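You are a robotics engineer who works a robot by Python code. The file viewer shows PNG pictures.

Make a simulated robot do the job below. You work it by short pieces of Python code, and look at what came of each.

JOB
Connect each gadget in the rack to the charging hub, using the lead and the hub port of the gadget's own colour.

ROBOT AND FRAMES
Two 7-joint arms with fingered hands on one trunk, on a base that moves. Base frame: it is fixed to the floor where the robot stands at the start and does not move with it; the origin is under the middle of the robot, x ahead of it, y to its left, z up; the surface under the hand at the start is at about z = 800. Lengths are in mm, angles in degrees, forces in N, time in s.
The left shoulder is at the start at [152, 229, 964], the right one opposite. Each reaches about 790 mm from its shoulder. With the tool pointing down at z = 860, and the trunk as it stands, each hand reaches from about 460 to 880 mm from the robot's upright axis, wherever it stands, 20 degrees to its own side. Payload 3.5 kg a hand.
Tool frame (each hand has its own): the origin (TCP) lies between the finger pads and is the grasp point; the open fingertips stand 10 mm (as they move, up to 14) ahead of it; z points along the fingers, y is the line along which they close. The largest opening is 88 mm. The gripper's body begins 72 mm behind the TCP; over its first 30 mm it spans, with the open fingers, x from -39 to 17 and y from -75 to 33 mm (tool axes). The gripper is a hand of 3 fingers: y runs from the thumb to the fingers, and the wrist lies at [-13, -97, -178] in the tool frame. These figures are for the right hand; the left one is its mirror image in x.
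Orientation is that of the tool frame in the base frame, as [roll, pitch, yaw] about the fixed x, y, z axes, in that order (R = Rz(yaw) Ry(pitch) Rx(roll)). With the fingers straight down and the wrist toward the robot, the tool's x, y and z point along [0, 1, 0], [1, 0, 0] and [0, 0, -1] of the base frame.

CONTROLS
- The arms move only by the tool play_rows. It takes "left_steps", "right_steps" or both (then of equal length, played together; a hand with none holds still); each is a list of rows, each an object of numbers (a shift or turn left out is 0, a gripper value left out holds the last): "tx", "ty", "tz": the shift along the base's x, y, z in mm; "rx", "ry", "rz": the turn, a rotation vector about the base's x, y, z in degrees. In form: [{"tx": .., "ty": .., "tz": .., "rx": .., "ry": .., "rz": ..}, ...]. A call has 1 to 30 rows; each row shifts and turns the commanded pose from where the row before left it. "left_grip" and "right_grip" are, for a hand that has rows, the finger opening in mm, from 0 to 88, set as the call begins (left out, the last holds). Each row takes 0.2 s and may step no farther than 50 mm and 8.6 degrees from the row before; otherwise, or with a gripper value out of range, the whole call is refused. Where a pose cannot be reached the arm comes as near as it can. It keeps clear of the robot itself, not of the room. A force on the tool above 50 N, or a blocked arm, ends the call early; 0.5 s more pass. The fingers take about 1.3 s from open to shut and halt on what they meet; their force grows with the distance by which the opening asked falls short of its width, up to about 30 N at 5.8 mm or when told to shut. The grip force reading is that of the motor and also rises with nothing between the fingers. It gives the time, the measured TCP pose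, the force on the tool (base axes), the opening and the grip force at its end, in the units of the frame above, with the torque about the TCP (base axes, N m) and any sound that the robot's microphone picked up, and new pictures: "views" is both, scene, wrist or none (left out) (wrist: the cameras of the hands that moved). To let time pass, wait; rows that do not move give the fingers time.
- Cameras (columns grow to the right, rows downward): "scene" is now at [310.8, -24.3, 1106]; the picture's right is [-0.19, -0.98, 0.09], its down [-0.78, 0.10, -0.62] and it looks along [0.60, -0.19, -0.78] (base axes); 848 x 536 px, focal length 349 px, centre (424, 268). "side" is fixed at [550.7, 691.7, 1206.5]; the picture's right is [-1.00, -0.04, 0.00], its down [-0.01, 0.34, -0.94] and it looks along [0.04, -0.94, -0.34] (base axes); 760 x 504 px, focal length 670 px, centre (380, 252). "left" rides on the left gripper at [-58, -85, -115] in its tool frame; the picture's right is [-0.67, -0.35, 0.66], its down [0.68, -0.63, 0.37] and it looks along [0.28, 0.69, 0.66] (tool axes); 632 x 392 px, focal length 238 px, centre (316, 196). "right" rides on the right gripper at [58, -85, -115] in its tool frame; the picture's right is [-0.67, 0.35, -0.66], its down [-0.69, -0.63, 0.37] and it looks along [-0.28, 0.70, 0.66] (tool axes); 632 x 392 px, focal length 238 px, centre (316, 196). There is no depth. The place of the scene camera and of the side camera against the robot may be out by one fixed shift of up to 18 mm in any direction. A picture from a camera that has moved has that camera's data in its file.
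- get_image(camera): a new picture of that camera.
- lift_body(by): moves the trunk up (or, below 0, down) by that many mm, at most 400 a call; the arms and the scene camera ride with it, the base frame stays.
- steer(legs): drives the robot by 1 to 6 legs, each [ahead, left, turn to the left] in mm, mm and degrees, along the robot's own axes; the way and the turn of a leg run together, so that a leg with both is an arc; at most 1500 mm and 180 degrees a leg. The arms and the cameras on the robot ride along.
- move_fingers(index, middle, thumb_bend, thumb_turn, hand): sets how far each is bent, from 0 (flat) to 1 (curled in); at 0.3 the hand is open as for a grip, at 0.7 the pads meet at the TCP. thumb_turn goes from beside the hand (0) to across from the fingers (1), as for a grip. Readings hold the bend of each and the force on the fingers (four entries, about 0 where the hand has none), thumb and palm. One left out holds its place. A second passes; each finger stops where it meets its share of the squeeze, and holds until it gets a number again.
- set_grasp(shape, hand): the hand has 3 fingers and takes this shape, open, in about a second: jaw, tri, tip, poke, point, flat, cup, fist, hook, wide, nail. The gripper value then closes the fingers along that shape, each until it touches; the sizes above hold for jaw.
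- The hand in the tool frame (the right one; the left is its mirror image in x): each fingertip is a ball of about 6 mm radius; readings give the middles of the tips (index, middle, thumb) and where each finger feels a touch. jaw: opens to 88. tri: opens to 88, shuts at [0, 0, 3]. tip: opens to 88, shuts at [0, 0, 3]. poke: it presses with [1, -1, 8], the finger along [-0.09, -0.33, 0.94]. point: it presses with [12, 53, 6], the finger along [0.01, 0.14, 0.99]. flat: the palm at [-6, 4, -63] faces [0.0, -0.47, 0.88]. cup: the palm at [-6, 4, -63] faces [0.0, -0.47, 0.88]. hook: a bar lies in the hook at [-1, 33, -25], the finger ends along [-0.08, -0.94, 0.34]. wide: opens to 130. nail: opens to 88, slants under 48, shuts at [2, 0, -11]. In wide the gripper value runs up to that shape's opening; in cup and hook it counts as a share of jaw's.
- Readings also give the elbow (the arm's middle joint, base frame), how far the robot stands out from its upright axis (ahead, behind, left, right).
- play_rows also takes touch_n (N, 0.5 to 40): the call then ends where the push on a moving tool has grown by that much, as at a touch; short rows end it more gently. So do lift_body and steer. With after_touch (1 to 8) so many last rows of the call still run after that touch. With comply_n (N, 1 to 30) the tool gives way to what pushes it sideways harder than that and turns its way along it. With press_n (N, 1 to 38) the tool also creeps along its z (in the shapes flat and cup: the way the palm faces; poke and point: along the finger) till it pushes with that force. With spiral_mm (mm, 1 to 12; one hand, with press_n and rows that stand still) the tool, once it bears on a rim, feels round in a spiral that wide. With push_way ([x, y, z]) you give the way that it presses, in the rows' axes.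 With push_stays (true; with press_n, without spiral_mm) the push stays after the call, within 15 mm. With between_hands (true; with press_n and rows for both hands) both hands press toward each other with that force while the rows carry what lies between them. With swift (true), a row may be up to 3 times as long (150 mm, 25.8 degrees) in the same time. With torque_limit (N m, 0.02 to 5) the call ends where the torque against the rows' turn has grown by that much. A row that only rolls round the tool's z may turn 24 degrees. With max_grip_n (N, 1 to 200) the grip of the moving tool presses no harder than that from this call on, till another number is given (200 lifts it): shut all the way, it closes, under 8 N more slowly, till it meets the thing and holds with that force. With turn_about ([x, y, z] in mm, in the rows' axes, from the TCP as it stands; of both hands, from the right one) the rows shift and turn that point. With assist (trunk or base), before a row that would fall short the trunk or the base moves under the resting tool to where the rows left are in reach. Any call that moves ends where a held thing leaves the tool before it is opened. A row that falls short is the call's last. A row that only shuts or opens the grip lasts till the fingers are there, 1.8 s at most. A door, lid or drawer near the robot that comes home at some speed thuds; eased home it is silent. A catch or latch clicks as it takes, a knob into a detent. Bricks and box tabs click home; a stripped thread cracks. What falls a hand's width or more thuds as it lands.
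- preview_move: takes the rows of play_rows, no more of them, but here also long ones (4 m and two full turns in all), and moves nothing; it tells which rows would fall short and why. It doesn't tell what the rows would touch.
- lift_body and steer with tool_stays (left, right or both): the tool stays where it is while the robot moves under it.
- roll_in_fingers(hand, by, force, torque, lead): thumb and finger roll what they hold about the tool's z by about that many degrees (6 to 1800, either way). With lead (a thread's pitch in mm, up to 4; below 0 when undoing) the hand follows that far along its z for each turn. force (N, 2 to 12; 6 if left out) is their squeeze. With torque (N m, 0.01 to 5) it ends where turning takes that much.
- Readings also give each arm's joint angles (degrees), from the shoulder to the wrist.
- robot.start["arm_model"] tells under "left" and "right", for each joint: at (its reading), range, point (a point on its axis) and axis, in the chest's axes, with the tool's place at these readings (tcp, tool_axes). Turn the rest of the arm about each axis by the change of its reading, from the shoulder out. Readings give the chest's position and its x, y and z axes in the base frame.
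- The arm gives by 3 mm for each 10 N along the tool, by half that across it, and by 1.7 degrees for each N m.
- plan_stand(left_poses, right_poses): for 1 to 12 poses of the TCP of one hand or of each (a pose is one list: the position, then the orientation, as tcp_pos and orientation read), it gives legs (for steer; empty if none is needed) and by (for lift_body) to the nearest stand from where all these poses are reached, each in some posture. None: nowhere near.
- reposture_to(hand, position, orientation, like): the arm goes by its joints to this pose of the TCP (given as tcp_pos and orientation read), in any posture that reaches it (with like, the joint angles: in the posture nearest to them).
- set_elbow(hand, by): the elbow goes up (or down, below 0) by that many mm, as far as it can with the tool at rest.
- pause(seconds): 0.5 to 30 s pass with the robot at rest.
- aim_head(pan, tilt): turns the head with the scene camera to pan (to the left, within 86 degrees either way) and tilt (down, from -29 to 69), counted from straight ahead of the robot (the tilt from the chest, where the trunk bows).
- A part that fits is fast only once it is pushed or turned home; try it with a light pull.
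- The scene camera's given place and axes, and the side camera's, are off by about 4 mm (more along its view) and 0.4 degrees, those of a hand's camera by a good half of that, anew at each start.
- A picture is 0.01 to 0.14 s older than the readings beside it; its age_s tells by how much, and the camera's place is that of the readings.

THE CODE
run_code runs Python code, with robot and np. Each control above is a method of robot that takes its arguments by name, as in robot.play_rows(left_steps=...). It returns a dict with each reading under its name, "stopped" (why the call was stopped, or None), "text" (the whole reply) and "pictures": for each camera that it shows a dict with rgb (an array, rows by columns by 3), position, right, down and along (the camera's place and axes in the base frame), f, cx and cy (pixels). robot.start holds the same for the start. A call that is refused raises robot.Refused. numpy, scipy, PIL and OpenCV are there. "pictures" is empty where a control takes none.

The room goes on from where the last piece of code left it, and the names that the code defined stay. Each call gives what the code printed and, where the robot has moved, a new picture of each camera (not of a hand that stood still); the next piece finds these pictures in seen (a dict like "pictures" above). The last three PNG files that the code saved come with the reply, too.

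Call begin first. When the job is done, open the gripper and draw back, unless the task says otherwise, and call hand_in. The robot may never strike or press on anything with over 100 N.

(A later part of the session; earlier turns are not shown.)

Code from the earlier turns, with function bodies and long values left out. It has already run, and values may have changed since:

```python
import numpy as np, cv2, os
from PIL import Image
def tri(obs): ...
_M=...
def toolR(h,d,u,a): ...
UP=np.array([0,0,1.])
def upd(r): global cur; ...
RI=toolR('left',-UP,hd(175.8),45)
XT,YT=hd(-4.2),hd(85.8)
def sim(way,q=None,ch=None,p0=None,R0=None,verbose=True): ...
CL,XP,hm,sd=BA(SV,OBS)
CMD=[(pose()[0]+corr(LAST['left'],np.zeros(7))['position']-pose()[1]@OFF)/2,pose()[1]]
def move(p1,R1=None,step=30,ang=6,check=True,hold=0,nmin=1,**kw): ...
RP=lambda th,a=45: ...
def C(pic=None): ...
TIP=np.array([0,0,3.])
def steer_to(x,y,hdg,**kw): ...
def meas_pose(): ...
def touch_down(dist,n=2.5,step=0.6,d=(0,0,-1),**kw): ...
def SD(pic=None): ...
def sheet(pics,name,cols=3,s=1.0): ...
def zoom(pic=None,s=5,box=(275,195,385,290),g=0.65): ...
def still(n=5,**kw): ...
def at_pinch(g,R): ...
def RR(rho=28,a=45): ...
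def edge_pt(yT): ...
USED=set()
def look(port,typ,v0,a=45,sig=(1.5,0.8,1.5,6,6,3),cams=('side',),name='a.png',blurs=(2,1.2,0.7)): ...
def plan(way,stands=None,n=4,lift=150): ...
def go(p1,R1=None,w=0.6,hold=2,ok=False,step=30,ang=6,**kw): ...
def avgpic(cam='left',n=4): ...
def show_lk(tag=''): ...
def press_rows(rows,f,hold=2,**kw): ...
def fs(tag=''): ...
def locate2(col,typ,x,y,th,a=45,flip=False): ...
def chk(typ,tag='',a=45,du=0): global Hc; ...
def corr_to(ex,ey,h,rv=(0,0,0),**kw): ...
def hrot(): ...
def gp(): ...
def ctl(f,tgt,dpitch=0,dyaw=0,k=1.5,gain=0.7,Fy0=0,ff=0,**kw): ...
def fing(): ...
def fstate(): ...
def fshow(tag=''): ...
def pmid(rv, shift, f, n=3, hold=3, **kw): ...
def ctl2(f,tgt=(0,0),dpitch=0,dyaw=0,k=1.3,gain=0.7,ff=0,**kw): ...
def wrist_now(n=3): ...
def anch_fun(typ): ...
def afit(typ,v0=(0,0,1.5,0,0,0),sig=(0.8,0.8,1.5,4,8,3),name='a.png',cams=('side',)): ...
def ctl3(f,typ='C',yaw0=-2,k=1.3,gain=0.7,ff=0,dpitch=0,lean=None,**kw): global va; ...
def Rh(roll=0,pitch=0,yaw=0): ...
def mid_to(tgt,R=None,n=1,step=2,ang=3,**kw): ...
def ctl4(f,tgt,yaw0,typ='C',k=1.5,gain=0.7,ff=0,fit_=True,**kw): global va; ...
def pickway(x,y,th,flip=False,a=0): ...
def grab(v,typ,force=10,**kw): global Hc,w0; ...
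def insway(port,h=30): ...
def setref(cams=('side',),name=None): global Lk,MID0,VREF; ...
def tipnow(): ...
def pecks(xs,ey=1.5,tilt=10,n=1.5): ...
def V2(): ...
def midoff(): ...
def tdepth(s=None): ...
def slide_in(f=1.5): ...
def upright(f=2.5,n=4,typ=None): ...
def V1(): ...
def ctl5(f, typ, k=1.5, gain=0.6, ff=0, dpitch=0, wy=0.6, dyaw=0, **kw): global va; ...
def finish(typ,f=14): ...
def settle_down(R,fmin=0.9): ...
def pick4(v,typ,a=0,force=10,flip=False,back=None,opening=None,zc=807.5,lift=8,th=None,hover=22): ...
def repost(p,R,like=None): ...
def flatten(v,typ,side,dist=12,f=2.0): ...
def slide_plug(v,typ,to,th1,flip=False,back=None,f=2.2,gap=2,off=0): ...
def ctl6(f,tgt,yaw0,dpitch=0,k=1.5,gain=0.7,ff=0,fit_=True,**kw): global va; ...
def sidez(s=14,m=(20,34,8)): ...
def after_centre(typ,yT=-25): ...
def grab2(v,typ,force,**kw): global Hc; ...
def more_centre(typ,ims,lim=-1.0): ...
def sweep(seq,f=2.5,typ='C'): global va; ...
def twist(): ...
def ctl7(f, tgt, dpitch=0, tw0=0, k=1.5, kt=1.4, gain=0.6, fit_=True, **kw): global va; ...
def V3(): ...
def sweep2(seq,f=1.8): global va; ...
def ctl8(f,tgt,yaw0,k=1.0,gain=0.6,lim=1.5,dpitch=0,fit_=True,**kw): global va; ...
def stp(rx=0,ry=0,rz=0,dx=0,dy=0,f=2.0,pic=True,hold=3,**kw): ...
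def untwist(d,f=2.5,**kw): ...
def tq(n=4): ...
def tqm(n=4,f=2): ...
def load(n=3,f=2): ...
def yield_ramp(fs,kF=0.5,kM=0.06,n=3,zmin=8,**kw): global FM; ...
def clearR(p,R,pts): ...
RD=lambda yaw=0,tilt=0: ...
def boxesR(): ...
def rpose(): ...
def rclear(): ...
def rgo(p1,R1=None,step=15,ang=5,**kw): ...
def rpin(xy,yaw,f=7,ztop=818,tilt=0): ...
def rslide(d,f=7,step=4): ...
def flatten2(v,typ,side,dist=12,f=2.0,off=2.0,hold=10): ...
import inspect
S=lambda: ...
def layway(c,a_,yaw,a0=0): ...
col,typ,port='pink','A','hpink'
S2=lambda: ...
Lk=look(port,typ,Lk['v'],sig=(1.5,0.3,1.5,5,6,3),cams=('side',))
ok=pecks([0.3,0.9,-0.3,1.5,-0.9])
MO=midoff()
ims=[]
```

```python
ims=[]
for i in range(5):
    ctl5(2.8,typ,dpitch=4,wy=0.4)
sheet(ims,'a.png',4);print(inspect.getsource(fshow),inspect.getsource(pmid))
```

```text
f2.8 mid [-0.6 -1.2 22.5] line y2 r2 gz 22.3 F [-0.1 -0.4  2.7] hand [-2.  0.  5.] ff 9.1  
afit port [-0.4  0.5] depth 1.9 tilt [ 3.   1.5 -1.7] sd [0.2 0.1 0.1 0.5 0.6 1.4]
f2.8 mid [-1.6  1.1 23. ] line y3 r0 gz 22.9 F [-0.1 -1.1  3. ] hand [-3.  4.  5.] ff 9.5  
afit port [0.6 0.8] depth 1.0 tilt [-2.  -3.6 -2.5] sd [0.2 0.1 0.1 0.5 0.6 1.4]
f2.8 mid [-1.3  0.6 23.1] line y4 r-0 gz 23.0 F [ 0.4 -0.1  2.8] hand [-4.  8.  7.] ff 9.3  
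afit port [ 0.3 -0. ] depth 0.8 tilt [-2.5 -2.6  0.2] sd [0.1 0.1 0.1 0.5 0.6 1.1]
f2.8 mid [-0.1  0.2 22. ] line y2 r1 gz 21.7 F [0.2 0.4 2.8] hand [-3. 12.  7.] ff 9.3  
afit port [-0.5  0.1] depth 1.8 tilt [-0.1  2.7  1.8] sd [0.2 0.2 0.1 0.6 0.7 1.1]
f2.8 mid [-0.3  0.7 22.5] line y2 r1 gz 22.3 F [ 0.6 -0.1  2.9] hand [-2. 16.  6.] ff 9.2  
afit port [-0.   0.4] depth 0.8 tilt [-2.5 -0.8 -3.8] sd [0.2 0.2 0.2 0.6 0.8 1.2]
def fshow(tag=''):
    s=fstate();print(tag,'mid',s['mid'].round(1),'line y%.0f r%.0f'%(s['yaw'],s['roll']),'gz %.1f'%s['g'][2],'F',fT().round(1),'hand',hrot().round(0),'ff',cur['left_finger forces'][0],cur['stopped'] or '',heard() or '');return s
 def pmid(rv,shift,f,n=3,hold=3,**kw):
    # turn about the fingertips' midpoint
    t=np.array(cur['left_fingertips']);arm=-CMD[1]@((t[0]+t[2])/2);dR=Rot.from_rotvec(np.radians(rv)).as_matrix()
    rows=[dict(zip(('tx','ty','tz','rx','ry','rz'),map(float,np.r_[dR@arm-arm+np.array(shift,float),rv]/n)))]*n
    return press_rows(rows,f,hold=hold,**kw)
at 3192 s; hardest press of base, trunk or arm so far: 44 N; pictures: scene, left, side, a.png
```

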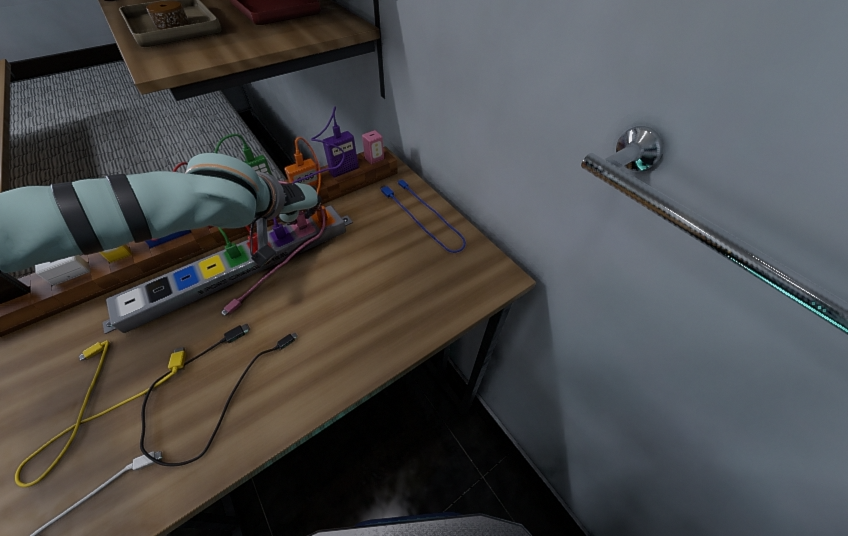

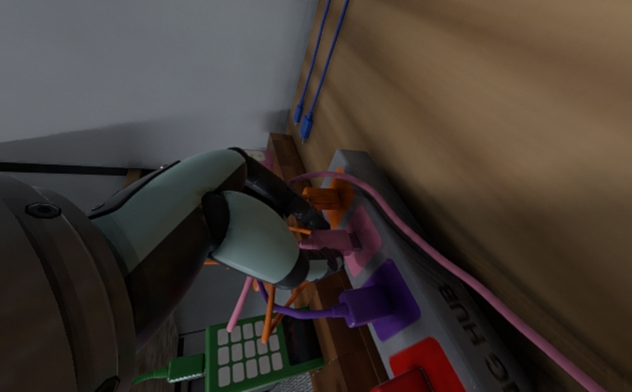

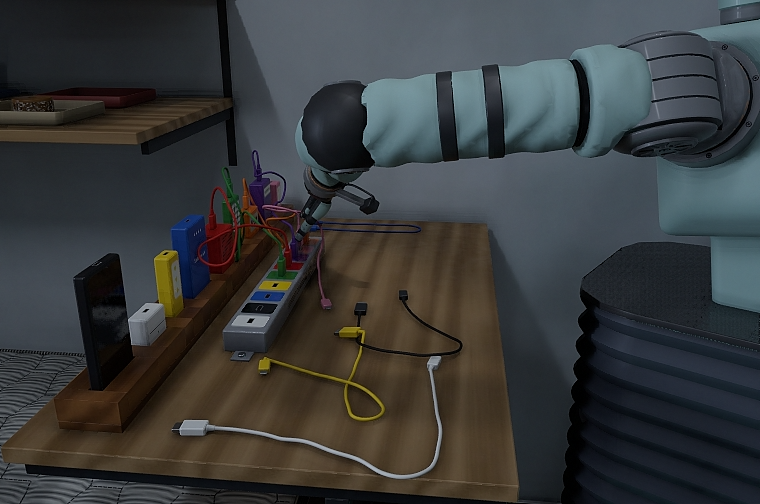

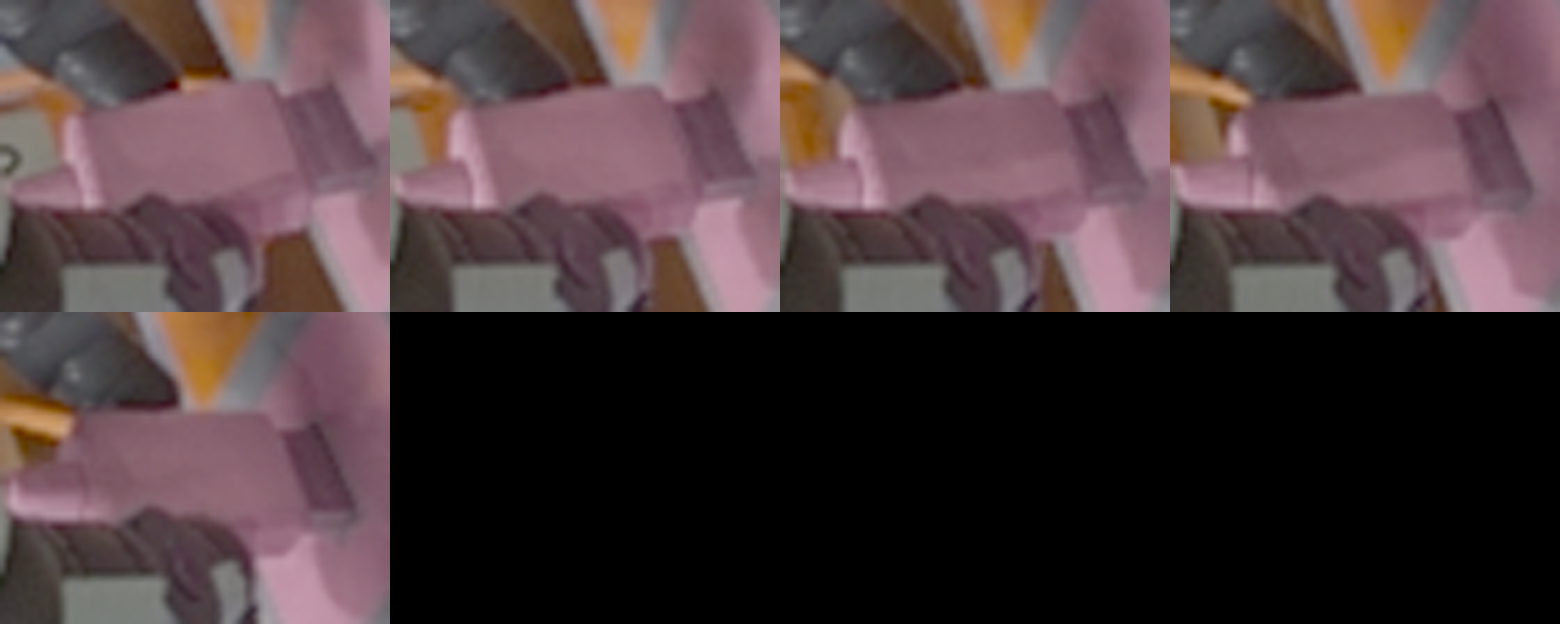

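```python
ims=[];tgt=(-0.6,0.3)
press_rows([],3,hold=4,left_grip=0,max_grip_n=10);fshow('grip')
for f in (6.5,9,11,13,14.5):
    h_=ctl6(f,tgt,2.0)
    if h_: break
sheet(ims,'a.png',4)
```

```text
grip mid [ 0.1  0.3 22.6] line y2 r-0 gz 22.3 F [0.5 0.1 2.5] hand [-2. 16.  6.] ff 11.0  
f6.5 mid [ 0.5  0.4 20.7] line y1 r6 gz 20.2 F [ 0.4 -0.1  5.6] hand [-2. 16.  6.] ff 11.4  
afit port [-0.9  1. ] depth 2.0 tilt [ 1.5  3.7 -4.1] sd [0.2 0.2 0.2 0.8 1.  1.3]
f9.0 mid [-1.3 -1.  19.1] line y1 r8 gz 18.0 F [-0.1 -0.3  7.9] hand [-3. 16.  7.] ff 11.6  
afit port [-1.3  0.5] depth 3.2 tilt [ 2.6 -0.2 -4.5] sd [0.2 0.2 0.2 0.8 1.  1.4]
f11.0 mid [-1.2 -0.4 18.4] line y4 r6 gz 17.3 F [ 0.4 -0.8 10.2] hand [-4. 16.  7.] ff 11.6  
afit port [-1.9  1.1] depth 4.0 tilt [ 3.4  2.5 -2. ] sd [0.2 0.2 0.2 0.9 1.  1.4]
f13.0 mid [-0.8  0.3 14.2] line y1 r1 gz 12.4 F [-0.   0.3 10.3] hand [-6. 17.  6.] ff 11.0  ['heard: snap']
afit port [-1.3  0.2] depth 4.7 tilt [ 1.6  2.9 -1.9] sd [0.3 0.3 0.3 1.1 1.  1.9]
at 3199 s; hardest press of base, trunk or arm so far: 44 N; pictures: scene, left, side, a.png
```

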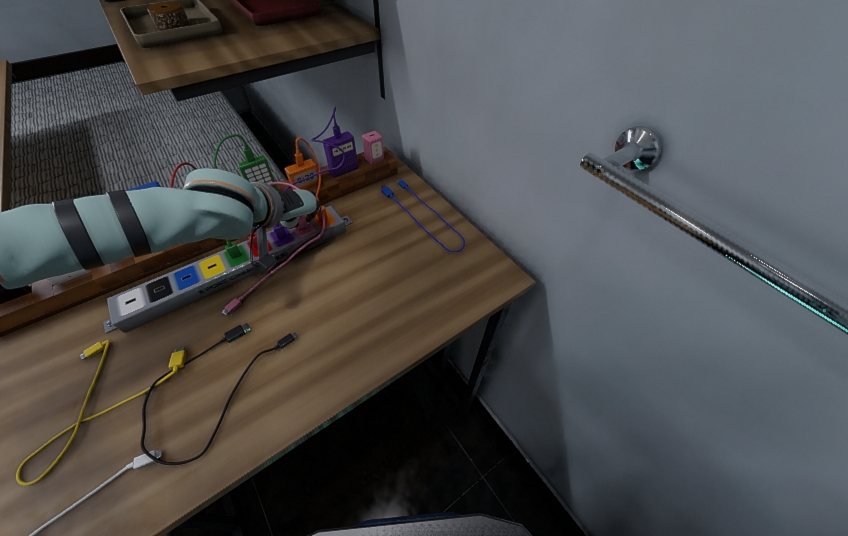

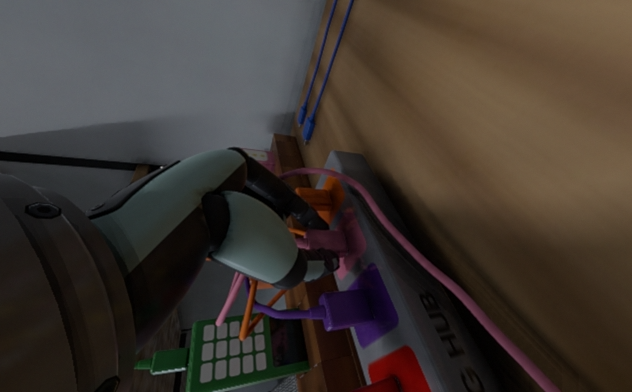

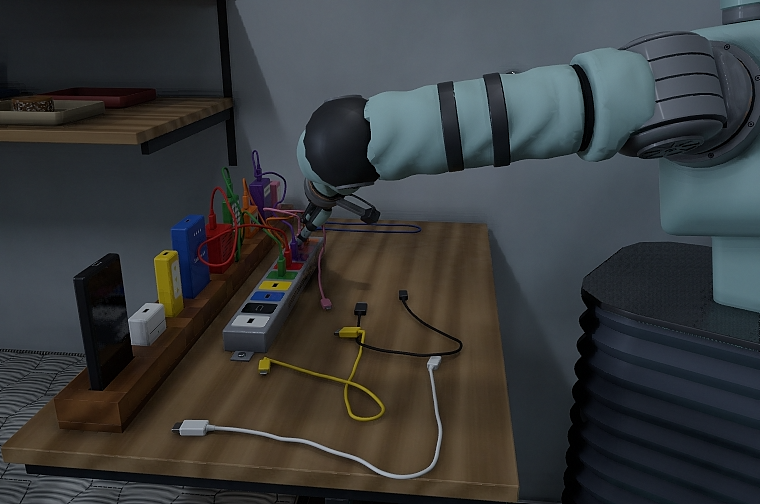

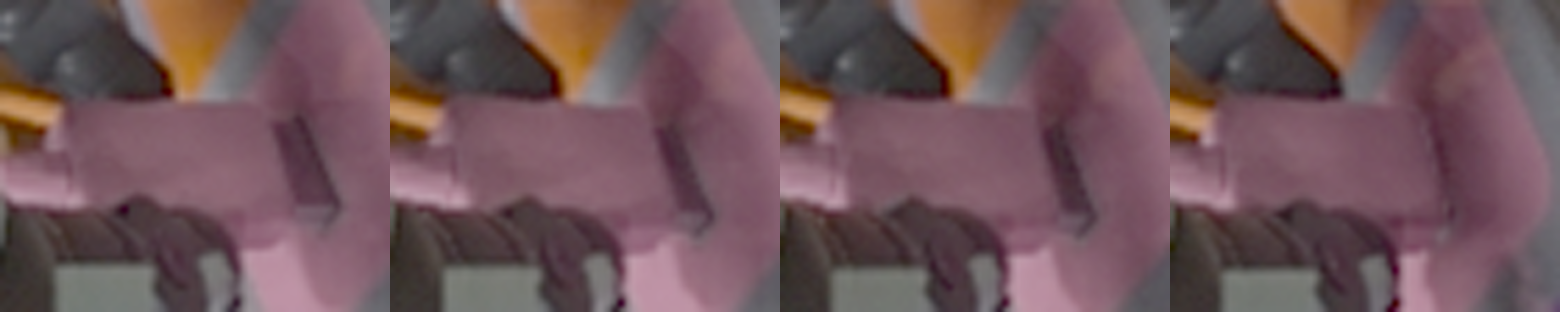

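```python
im=finish('A',14);sheet(im,'a.png',2);print(USED)
go(*at_pinch([620,-300,930],RI),step=15)
Image.fromarray(S2()).save('b.png')
```

```text
home mid [-1.1  0.9 13.2] line y1 r1 gz 11.4 F [-1.1  1.6 13.2] hand [-6. 17.  6.] ff 10.8  
t 3208.0 stop None dev [ 0.69  0.32 -0.42] [ 0.03 -0.01  0.01] F [1.6, 0.0, -0.2] [-0.21, 0.37, 0.0] w 25.0 gf 0.0 ff [0.1, 0.0, 0.0, 0.1, 0.1, 0.0] q [ 82.  59. -77. 100.  61. -52.  31.] 
{'hpurple', 'hred', 'gpurple', 'ggreen', 'hpink', 'horange', 'gorange', 'hgreen', 'gred'}
at 3211 s; hardest press of base, trunk or arm so far: 44 N; pictures: scene, left, side, a.png, b.png
```

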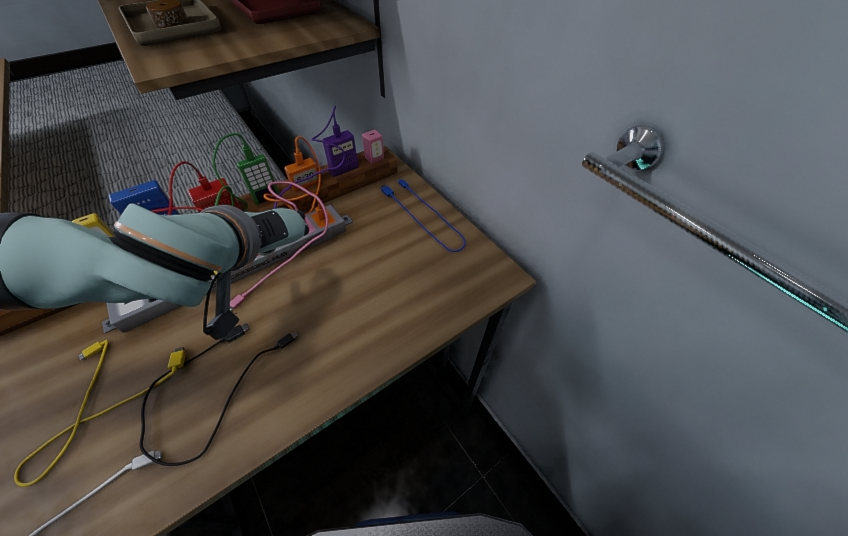

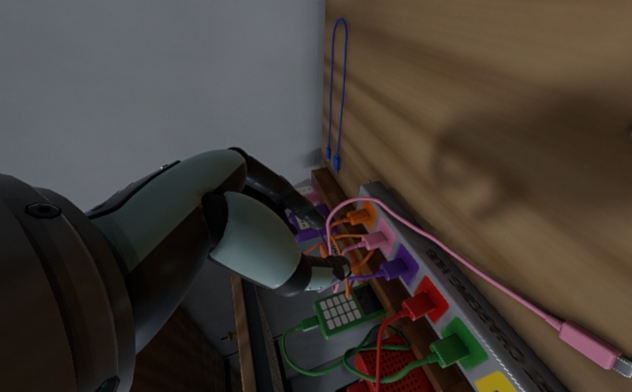

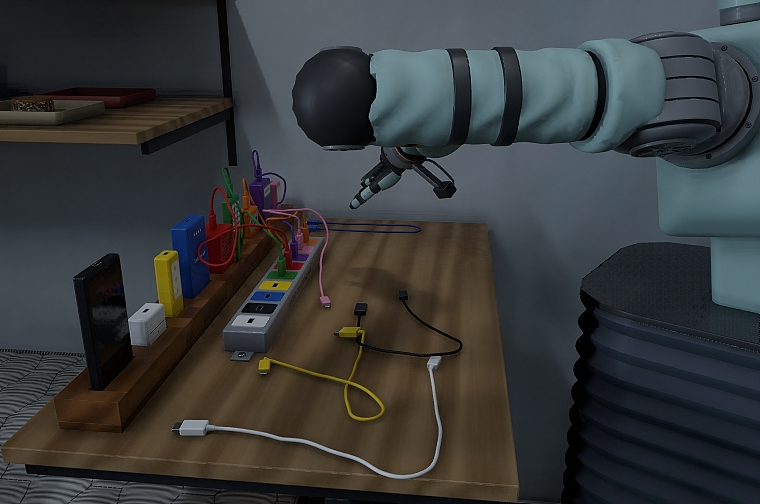

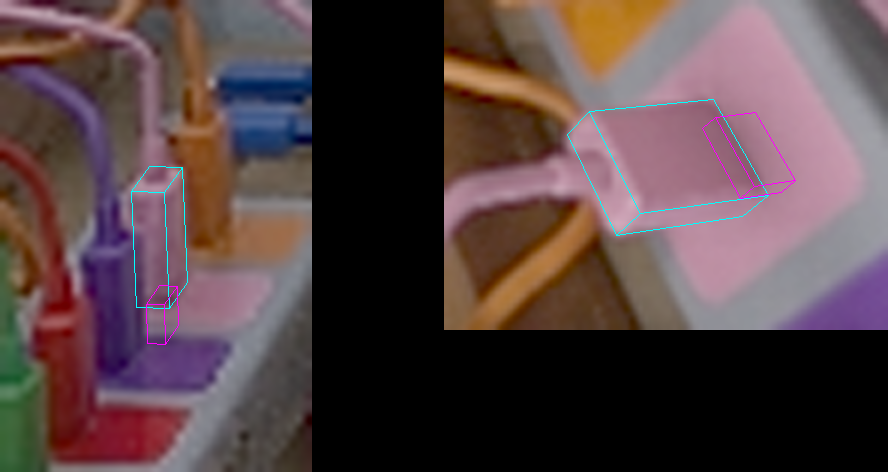

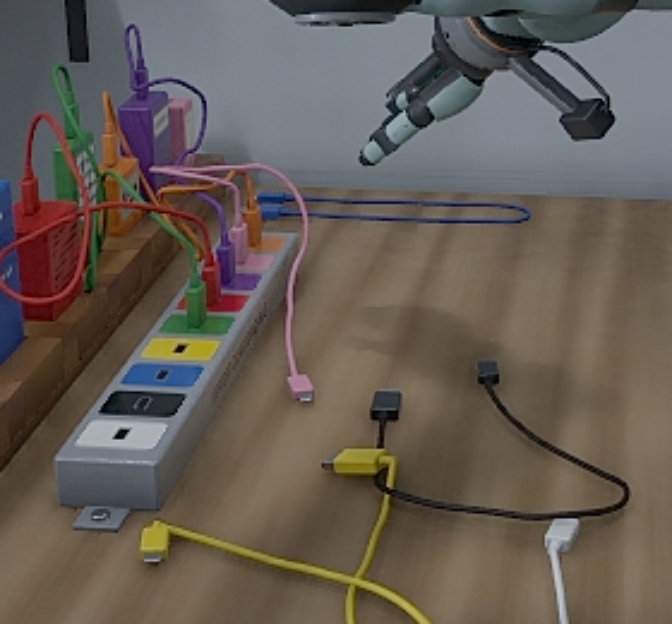

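```python
col,typ,port='pink','C','gpink'
pics=[C(avgpic(n=2)),SD(avgpic('side',2))]
print(tri([(pics[0],615,361),(pics[1],326.5,304)]),tri([(pics[0],562,329),(pics[1],324,298)]))
sheet([zoom(pics[0],6,(540,300,632,392),0.6),zoom(pics[1],12,(305,280,351,326),0.6)],'a.png',2)
print('pick');plan(pickway(646,-212,110),stands=['here',(118,-75,-20),(120,-110,-25),(125,-100,-35),(120,-140,-35),(120,-150,-45)])
print('ins');plan([at_pinch(XP[port]+[0,0,45],RI),at_pinch(XP[port]+[0,0,20],Rh(10,0,0)),at_pinch(XP[port]+[0,0,15],Rh(-5,20,0))],stands=[(x,y,h) for x in (100,115,130) for y in (-160,-190,-220) for h in (-45,-55,-65,-75)])
```

```text
(array([ 654.27, -194.57,  805.43]), [array([-1.9,  0.5]), array([0.4, 0.4])]) (array([ 660.89, -215.51,  806.15]), [array([-0.2,  0.1]), array([0.1, 0.1])])
pick
   (68, (125, -100, -35), array([ 79.,  57., -75.,  76., -83.,  96.,  54.]), array([ 75.,  54., -76.,  72., -83.,  92.,  52.]))
   (68, (120, -140, -35), array([ 77.,  64., -75.,  81., -82.,  96.,  52.]), array([ 73.,  60., -76.,  77., -82.,  92.,  50.]))
   (64, 'here', array([ 79.,  59., -75.,  73., -84., 100.,  48.]), array([ 75.,  56., -76.,  69., -84.,  96.,  46.]))
   (64, (120, -150, -45), array([ 70.,  83., -75.,  94., -74.,  87.,  54.]), array([ 65.,  78., -77.,  90., -74.,  83.,  52.]))
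ins
   (79, (115, -160, -65), array([ 60.,  68., -45.,  81.,  55., -57.,   8.]), array([ 59.,  67., -42.,  69.,  81., -51.,  -7.]))
   (78, (130, -160, -65), array([ 59.,  69., -45.,  84.,  54., -60.,  12.]), array([ 58.,  68., -42.,  73.,  79., -52.,  -2.]))
   (75, (130, -190, -55), array([ 65.,  56., -45.,  79.,  53., -61.,   5.]), array([ 65.,  54., -41.,  67.,  77., -56.,  -7.]))
   (74, (100, -160, -65), array([ 60.,  68., -45.,  77.,  57., -55.,   4.]), array([ 60.,  66., -42.,  64.,  84., -50., -12.]))
at 3211 s; hardest press of base, trunk or arm so far: 44 N; pictures: a.png
```

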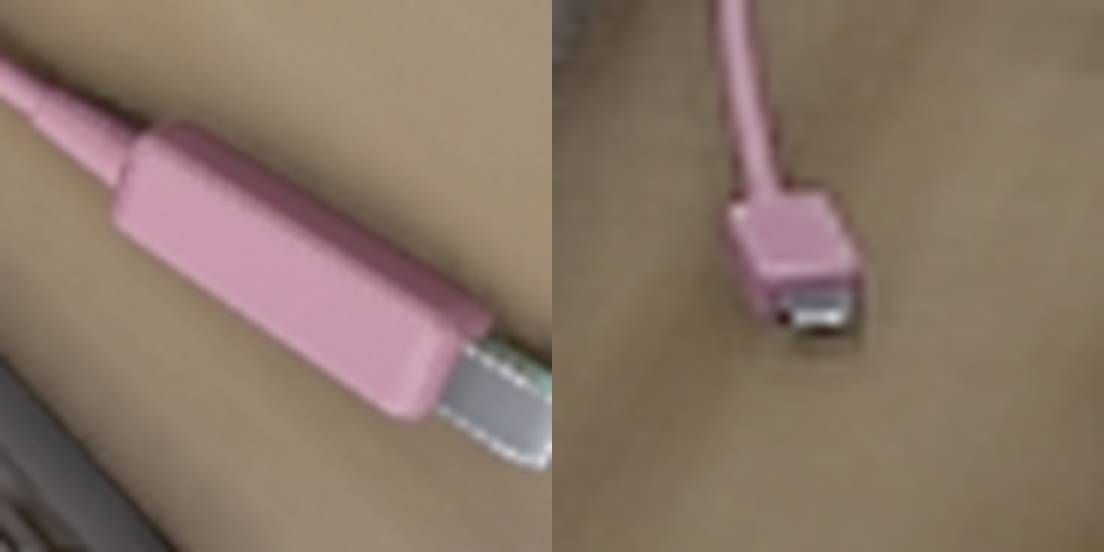

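```python
Rp=RP(110,0);g=np.array([658,-206,807.5])
way=[at_pinch([620,-260,900],RP(170,0)),at_pinch(g+[0,0,50],Rp),at_pinch(g,Rp),at_pinch(g+[-10,0,30],RP(180,0)),at_pinch(g+[0,0,40],RP(250,0)),at_pinch(edge_pt(-135)+UP*4,RR(28,0)[0]),at_pinch(edge_pt(-135)+UP*4,RR(28,45)[0])]
print(sim(way));print(np.array(_M['left']['rg']).round())
```

```text
[ 620. -260.  903.] q [ 85.  75. -83. 106. 120. -46. -13.] err 0.1 elb [ 591.  105. 1155.] (102.4, 'hub', 'h12')
   [ 658.  -206.   860.5] q [  78.   62.  -75.   73.  159. -101.  -72.] err 0.1 elb [ 602.   51. 1102.] (38.0, 'hub', 'h11')
   [ 658.  -206.   810.5] q [ 74.  58. -75.  69. 155. -97. -77.] err 0.1 elb [ 599.   42. 1074.] (8.9, 'hub', 'h11')
   [ 648.  -206.   840.5] q [ 77.  80. -87. 107. 111. -34. -13.] err 0.2 elb [ 581.  139. 1140.] (8.9, 'hub', 'h11')
   [ 658.  -206.   850.5] q [ 80.  74. -86. 121.  65. -80. 119.] err 0.2 elb [ 592.  106. 1133.] (8.9, 'hub', 'h11')
   [ 701.09 -186.85  836.95] q [  71.   66.  -89.  120.   43. -113.  156.] err 0.2 elb [ 594.   87. 1078.] (8.9, 'hub', 'h11')
   [ 701.66 -184.76  836.17] q [ 32.  77. -58. 116. -24. -53. 169.] err 0.2 elb [ 529.  206. 1035.] (7.1, 'hub', 'h10')
(array([ 31.75,  76.51, -58.49, 115.81, -24.41, -53.32, 169.  ]), np.float64(0.21510427460232884), (7.1, 'hub', 'h10'))
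[[ -66.  170.]
 [ -23.  147.]
 [-147.  147.]
 [   2.  144.]
 [-164.  164.]
 [-164.  164.]
 [-172.  172.]]
at 3211 s; hardest press of base, trunk or arm so far: 44 N; pictures: none, as the robot has not moved
```

```python
go(*at_pinch([620,-260,920],RP(180,0)),step=15)
steer_to(120,-110,-20,tool_stays='left')
print(sim(way,verbose=False))
v,im=locate2('pink','C',654,-195,108,a=0)
sheet(im,'a.png',3)
```

```text
steer None [119.9, -110.5, -20.0] [556.0, 260.0, 440.0, 366.0]
(array([ 62.5 ,  59.31, -85.27, 108.03, -18.13, -56.43, 169.  ]), np.float64(0.085834280634788), (7.1, 'hub', 'h10'))
detect 0.92 [ 655.7 -193.2] 108
fit6 [ 654.58 -193.94  802.68  106.94    2.15    1.32] sd [0.17 0.12 0.37 0.32 0.58 0.66] shifts [-0.01 -0.32  0.83  0.07  0.78  0.02]
at 3221 s; hardest press of base, trunk or arm so far: 44 N; pictures: scene, right, left, side, a.png
```

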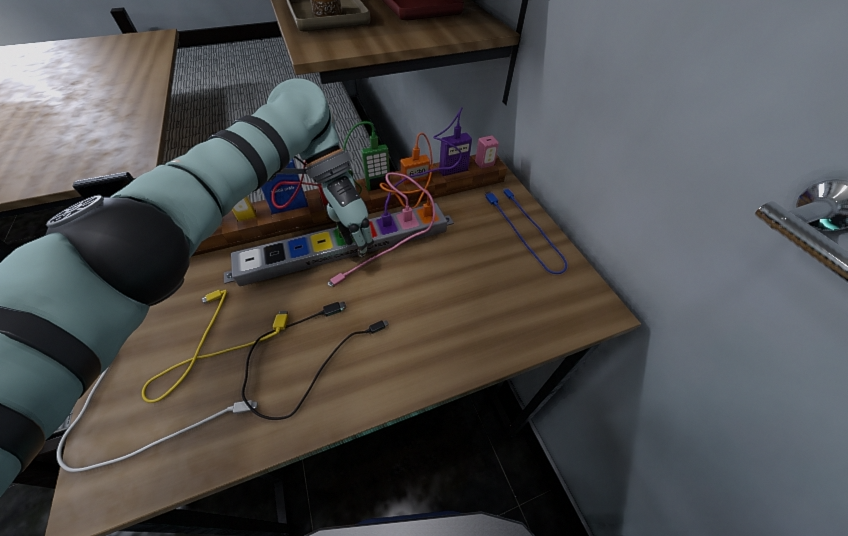

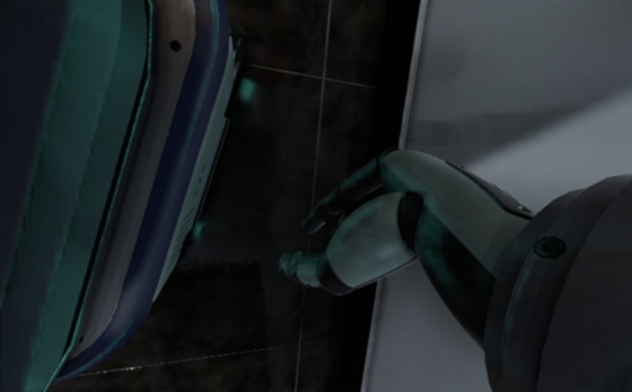

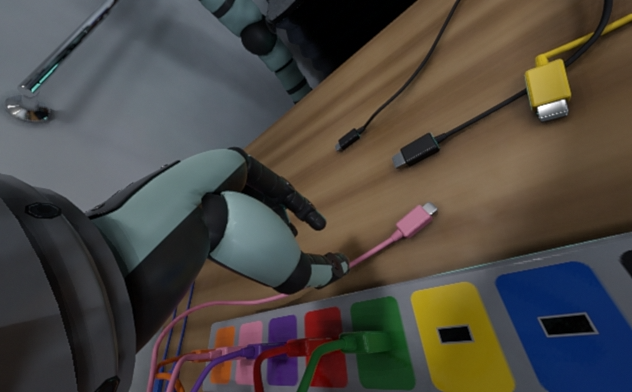

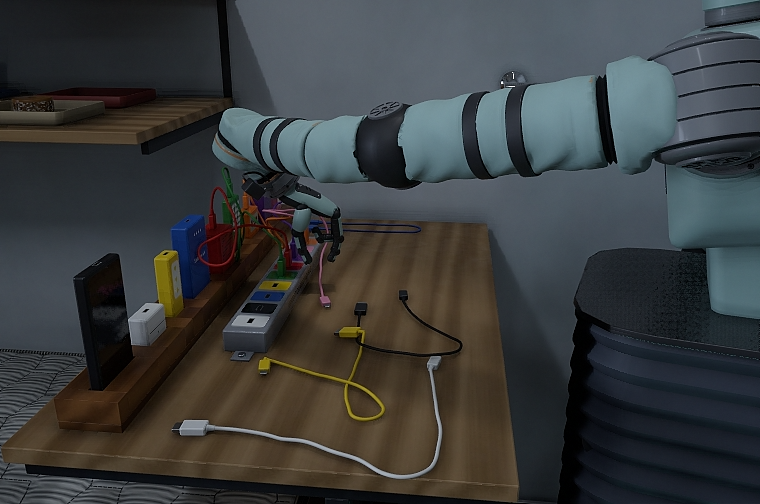

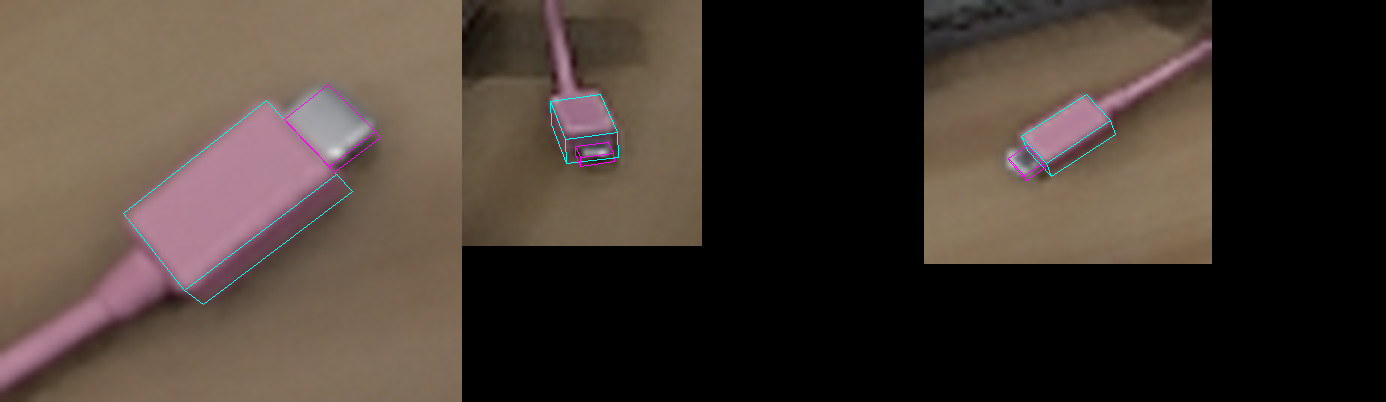

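```python
im=grab2(v,'C',7,opening=19);sheet(im,'a.png',3)
```

```text
down: pinch z 807.4 [0.01, 0.26, 1.12] [1.5, 0.1, 0.0, 0.1, 0.0, 0.1]
shut t 3230.5 ff 8.9 6.8 gf 6.9 w 7.7 tips [-1.2, 9.6, 4.4] [0.0, -12.2, 2.0] bend [0.66, 1.0, 0.65, 1.0]
lifted t 3231.4 ff 6.5 6.5 gf 7.2 w 7.6 tips [0.5, 9.3, 4.1] [0.0, -12.2, 2.0] bend [0.66, 1.0, 0.65, 1.0]
hand [ 0.5 -0.6 -3.7  0.4 -5.8 -1.3] [[0.5, 9.3, 4.1], [7.0, -3.4, -47.4], [0.0, -12.2, 2.0]]
wait t 3232.9 ff 6.5 gf 7.2 w 7.6 hand [ 0.8 -0.5 -3.7  0.1 -7.2 -2.5] tips [0.5, 9.3, 4.1] [0.0, -12.2, 2.0]
wait t 3233.8 ff 6.5 gf 6.5 w 7.6 hand [ 0.7 -0.4 -3.8 -0.1 -6.9 -2.4] tips [0.5, 9.3, 4.1] [0.0, -12.2, 2.0]
at 3234 s; hardest press of base, trunk or arm so far: 44 N; pictures: scene, left, side, a.png
```

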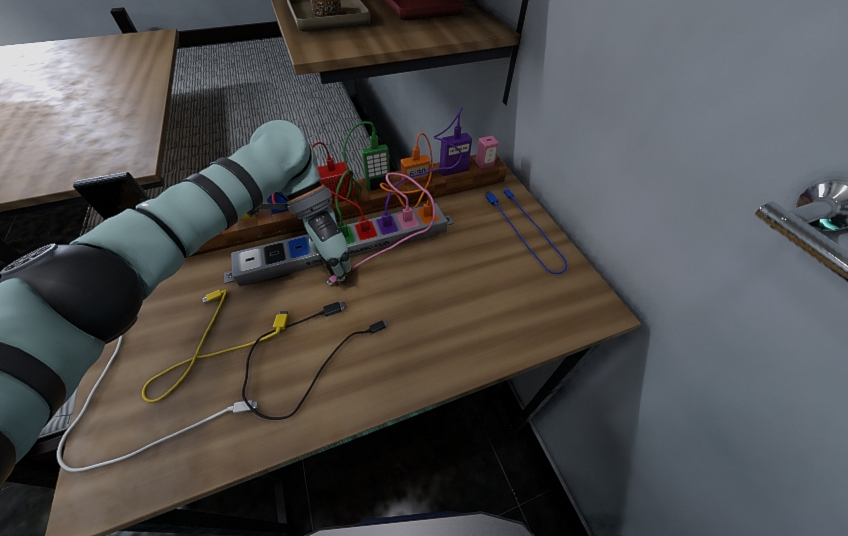

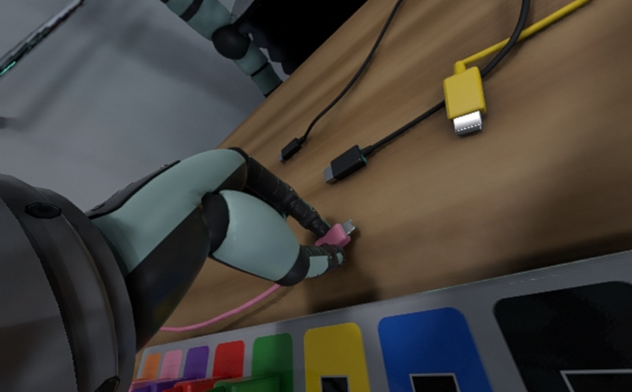

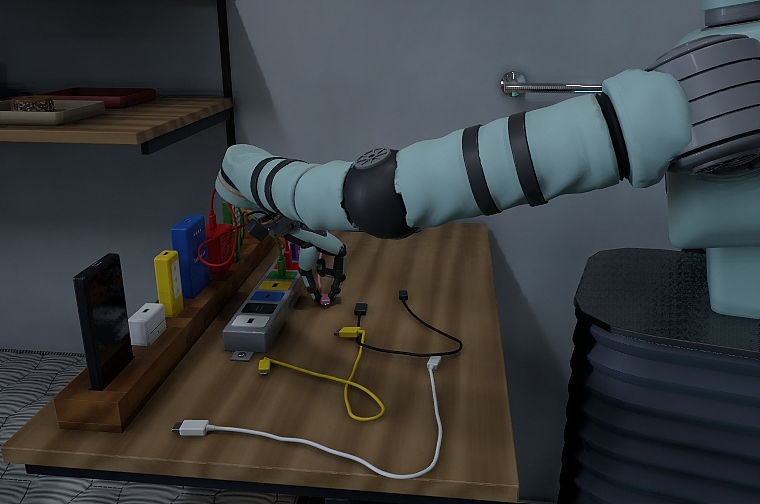

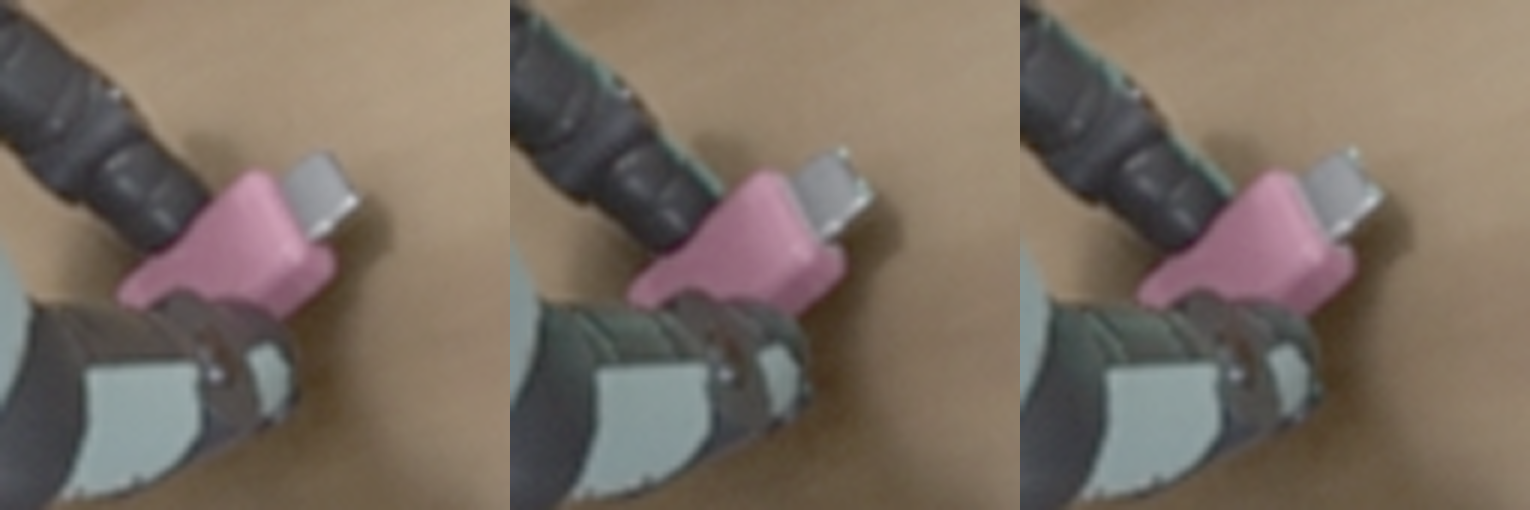

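```python
im=[]
for p,th in (([640,-205,828],140),([632,-195,842],190),([650,-175,852],240)):
    go(*at_pinch(p,RP(th,0)),step=8,ang=5);v_=chk('C','yaw %d'%th,0);im.append(S2())
    if v_[2]<-5.2 or cur['left_finger forces'][0]<2: break
sheet(im,'a.png',3)
```

```text
yaw 140 t 3235.9 ff 6.5 gf 6.9 w 7.6 hand [  1.3  -0.4  -5.3  -1.7 -16.6  -2.8] tips [0.5, 9.3, 4.1] [-0.5, -10.8, 2.2]
at 3236 s; hardest press of base, trunk or arm so far: 44 N; pictures: scene, left, side, a.png
```

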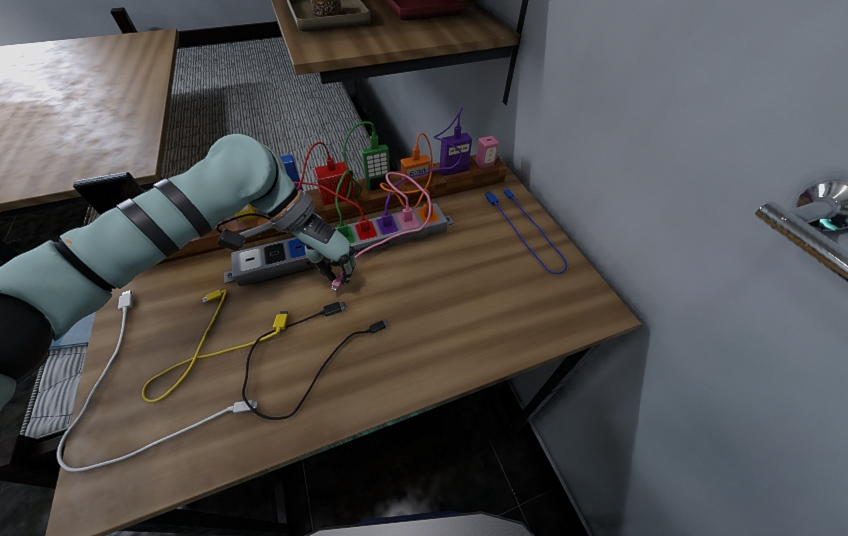

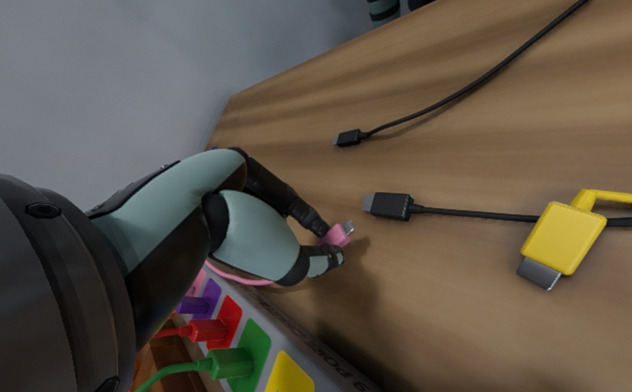

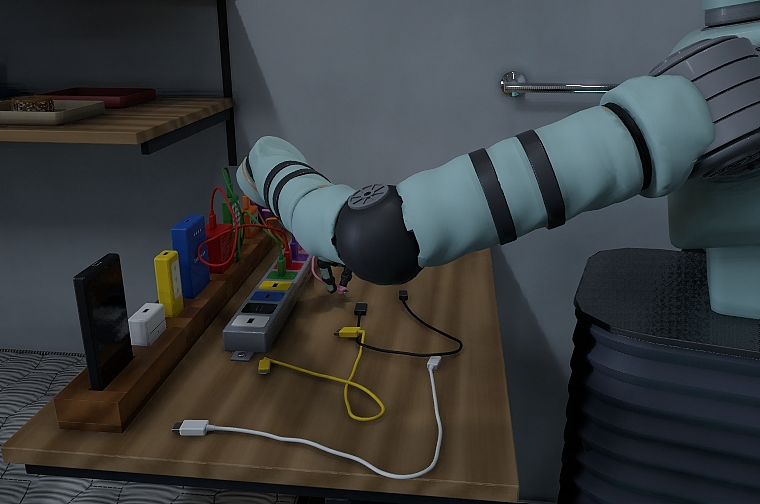

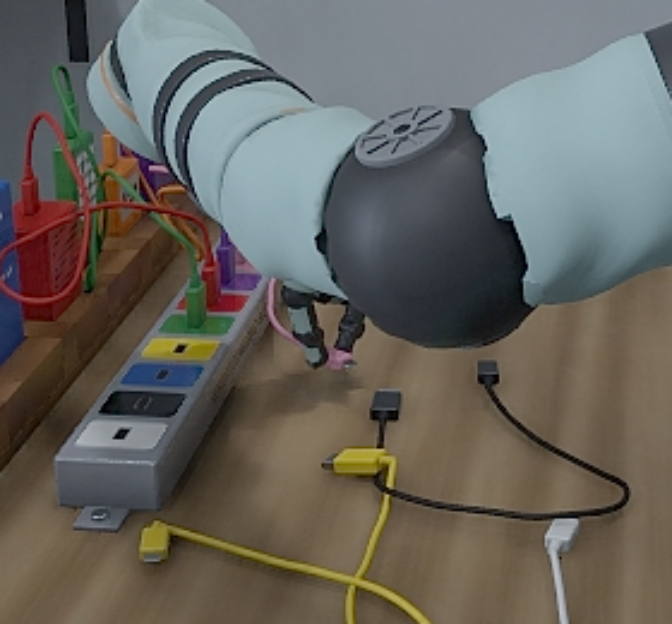

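```python
move(*at_pinch([648,-203,814],RP(122,0)),step=6,ang=6,views='wrist');fs()
r=touch_down(10,n=1.5,step=0.8);print(r['stopped'],(meas_pose()[0]+CMD[1]@TIP).round(1));still(3);chk('C','down',0)
def RM(rho=28,a=45):
    r_=np.radians(rho);u=np.cos(r_)*UP-np.sin(r_)*XT
    return toolR('left',YT,u,a),u
for yT in (-60,-100):
    w=[at_pinch(edge_pt(yT)+RM()[1]*20,RM(28,0)[0])]+[at_pinch(edge_pt(yT)+RM()[1]*3,RM(28,a_)[0]) for a_ in (0,22,45)]
    print(yT);print(sim([at_pinch([655,-190,850],RP(115,0))]+w))
    plan(w,stands=['here',(120,-75,-20),(120,-75,-5),(120,-110,0),(110,-20,-20),(120,-150,-20),(120,-150,0)])
```

```text
t 3236.8 ff 6.5 6.5 gf 6.6 w 7.6 tips [0.5, 9.3, 4.1] [-0.5, -10.8, 2.2] bend [0.66, 1.0, 0.65, 1.0]
stopped in row 9 (left hand): the force on the tool changed by as much as was asked; the commanded pose now lies on the row's line, as far along as the tool got [ 647.8 -202.7  807.4]
down t 3239.8 ff 7.5 gf 7.0 w 7.6 hand [  1.2  -0.4  -4.7  -0.  -12.9  -2.5] tips [0.5, 9.3, 4.1] [-0.5, -10.8, 2.2]
-60
   [ 655. -190.  853.] q [  75.   34.  -53.   59.  145. -118.  -56.] err 0.0 elb [ 567.   63. 1037.] (21.5, 'hub', 'h11')
   [ 697.22 -111.36  850.61] q [  69.   45.  -52.   84.  123. -123.  -73.] err 0.0 elb [ 565.  130. 1037.] (21.5, 'hub', 'h11')
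   [ 705.18 -111.95  835.6 ] q [  68.   43.  -51.   81.  120. -122.  -76.] err 0.0 elb [ 563.  124. 1027.] (19.2, 'hub', 'h11')
   [ 705.2  -113.07  835.4 ] q [  80.   35.  -67.   67.  128. -133.  -56.] err 0.0 elb [ 572.   58. 1056.] (16.4, 'hub', 'h10')
   [ 705.43 -114.09  834.82] q [  88.   17.  -83.   35.  141. -146.  -45.] err 0.1 elb [ 547.  -40. 1060.] (6.4, 'hub', 'h10')
(array([  87.58,   17.36,  -82.62,   35.41,  140.88, -146.39,  -45.02]), np.float64(0.0874004202322331), (6.4, 'hub', 'h10'))
   (35, (120, -150, -20), array([  81.,   58.,  -75.,   88., -116.,  101.,   31.]), array([  93.,   27., -102.,   50., -126.,  129.,   33.]))
-100
   [ 655. -190.  853.] q [  75.   34.  -53.   59.  145. -118.  -56.] err 0.0 elb [ 567.   63. 1037.] (21.5, 'hub', 'h11')
   [ 694.29 -151.25  850.61] q [  73.   39.  -54.   78.  122. -122.  -72.] err 0.0 elb [ 569.   93. 1038.] (21.5, 'hub', 'h11')
   [ 702.25 -151.84  835.6 ] q [  72.   37.  -53.   75.  119. -121.  -75.] err 0.0 elb [ 566.   87. 1029.] (19.2, 'hub', 'h11')
   [ 702.27 -152.97  835.4 ] q [  83.   27.  -68.   58.  127. -133.  -58.] err 0.0 elb [ 566.   16. 1057.] (16.4, 'hub', 'h10')
   [ 702.5  -153.99  834.82] q [  89.    1.  -58.    8.  111. -145.  -59.] err 6.7 elb [ 508.  -99. 1053.] (6.4, 'hub', 'h10')
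(array([  89.12,    0.56,  -58.06,    8.03,  110.57, -144.86,  -58.97]), np.float64(6.748885248109046), (6.4, 'hub', 'h10'))
at 3240 s; hardest press of base, trunk or arm so far: 44 N; pictures: scene, left, side
```

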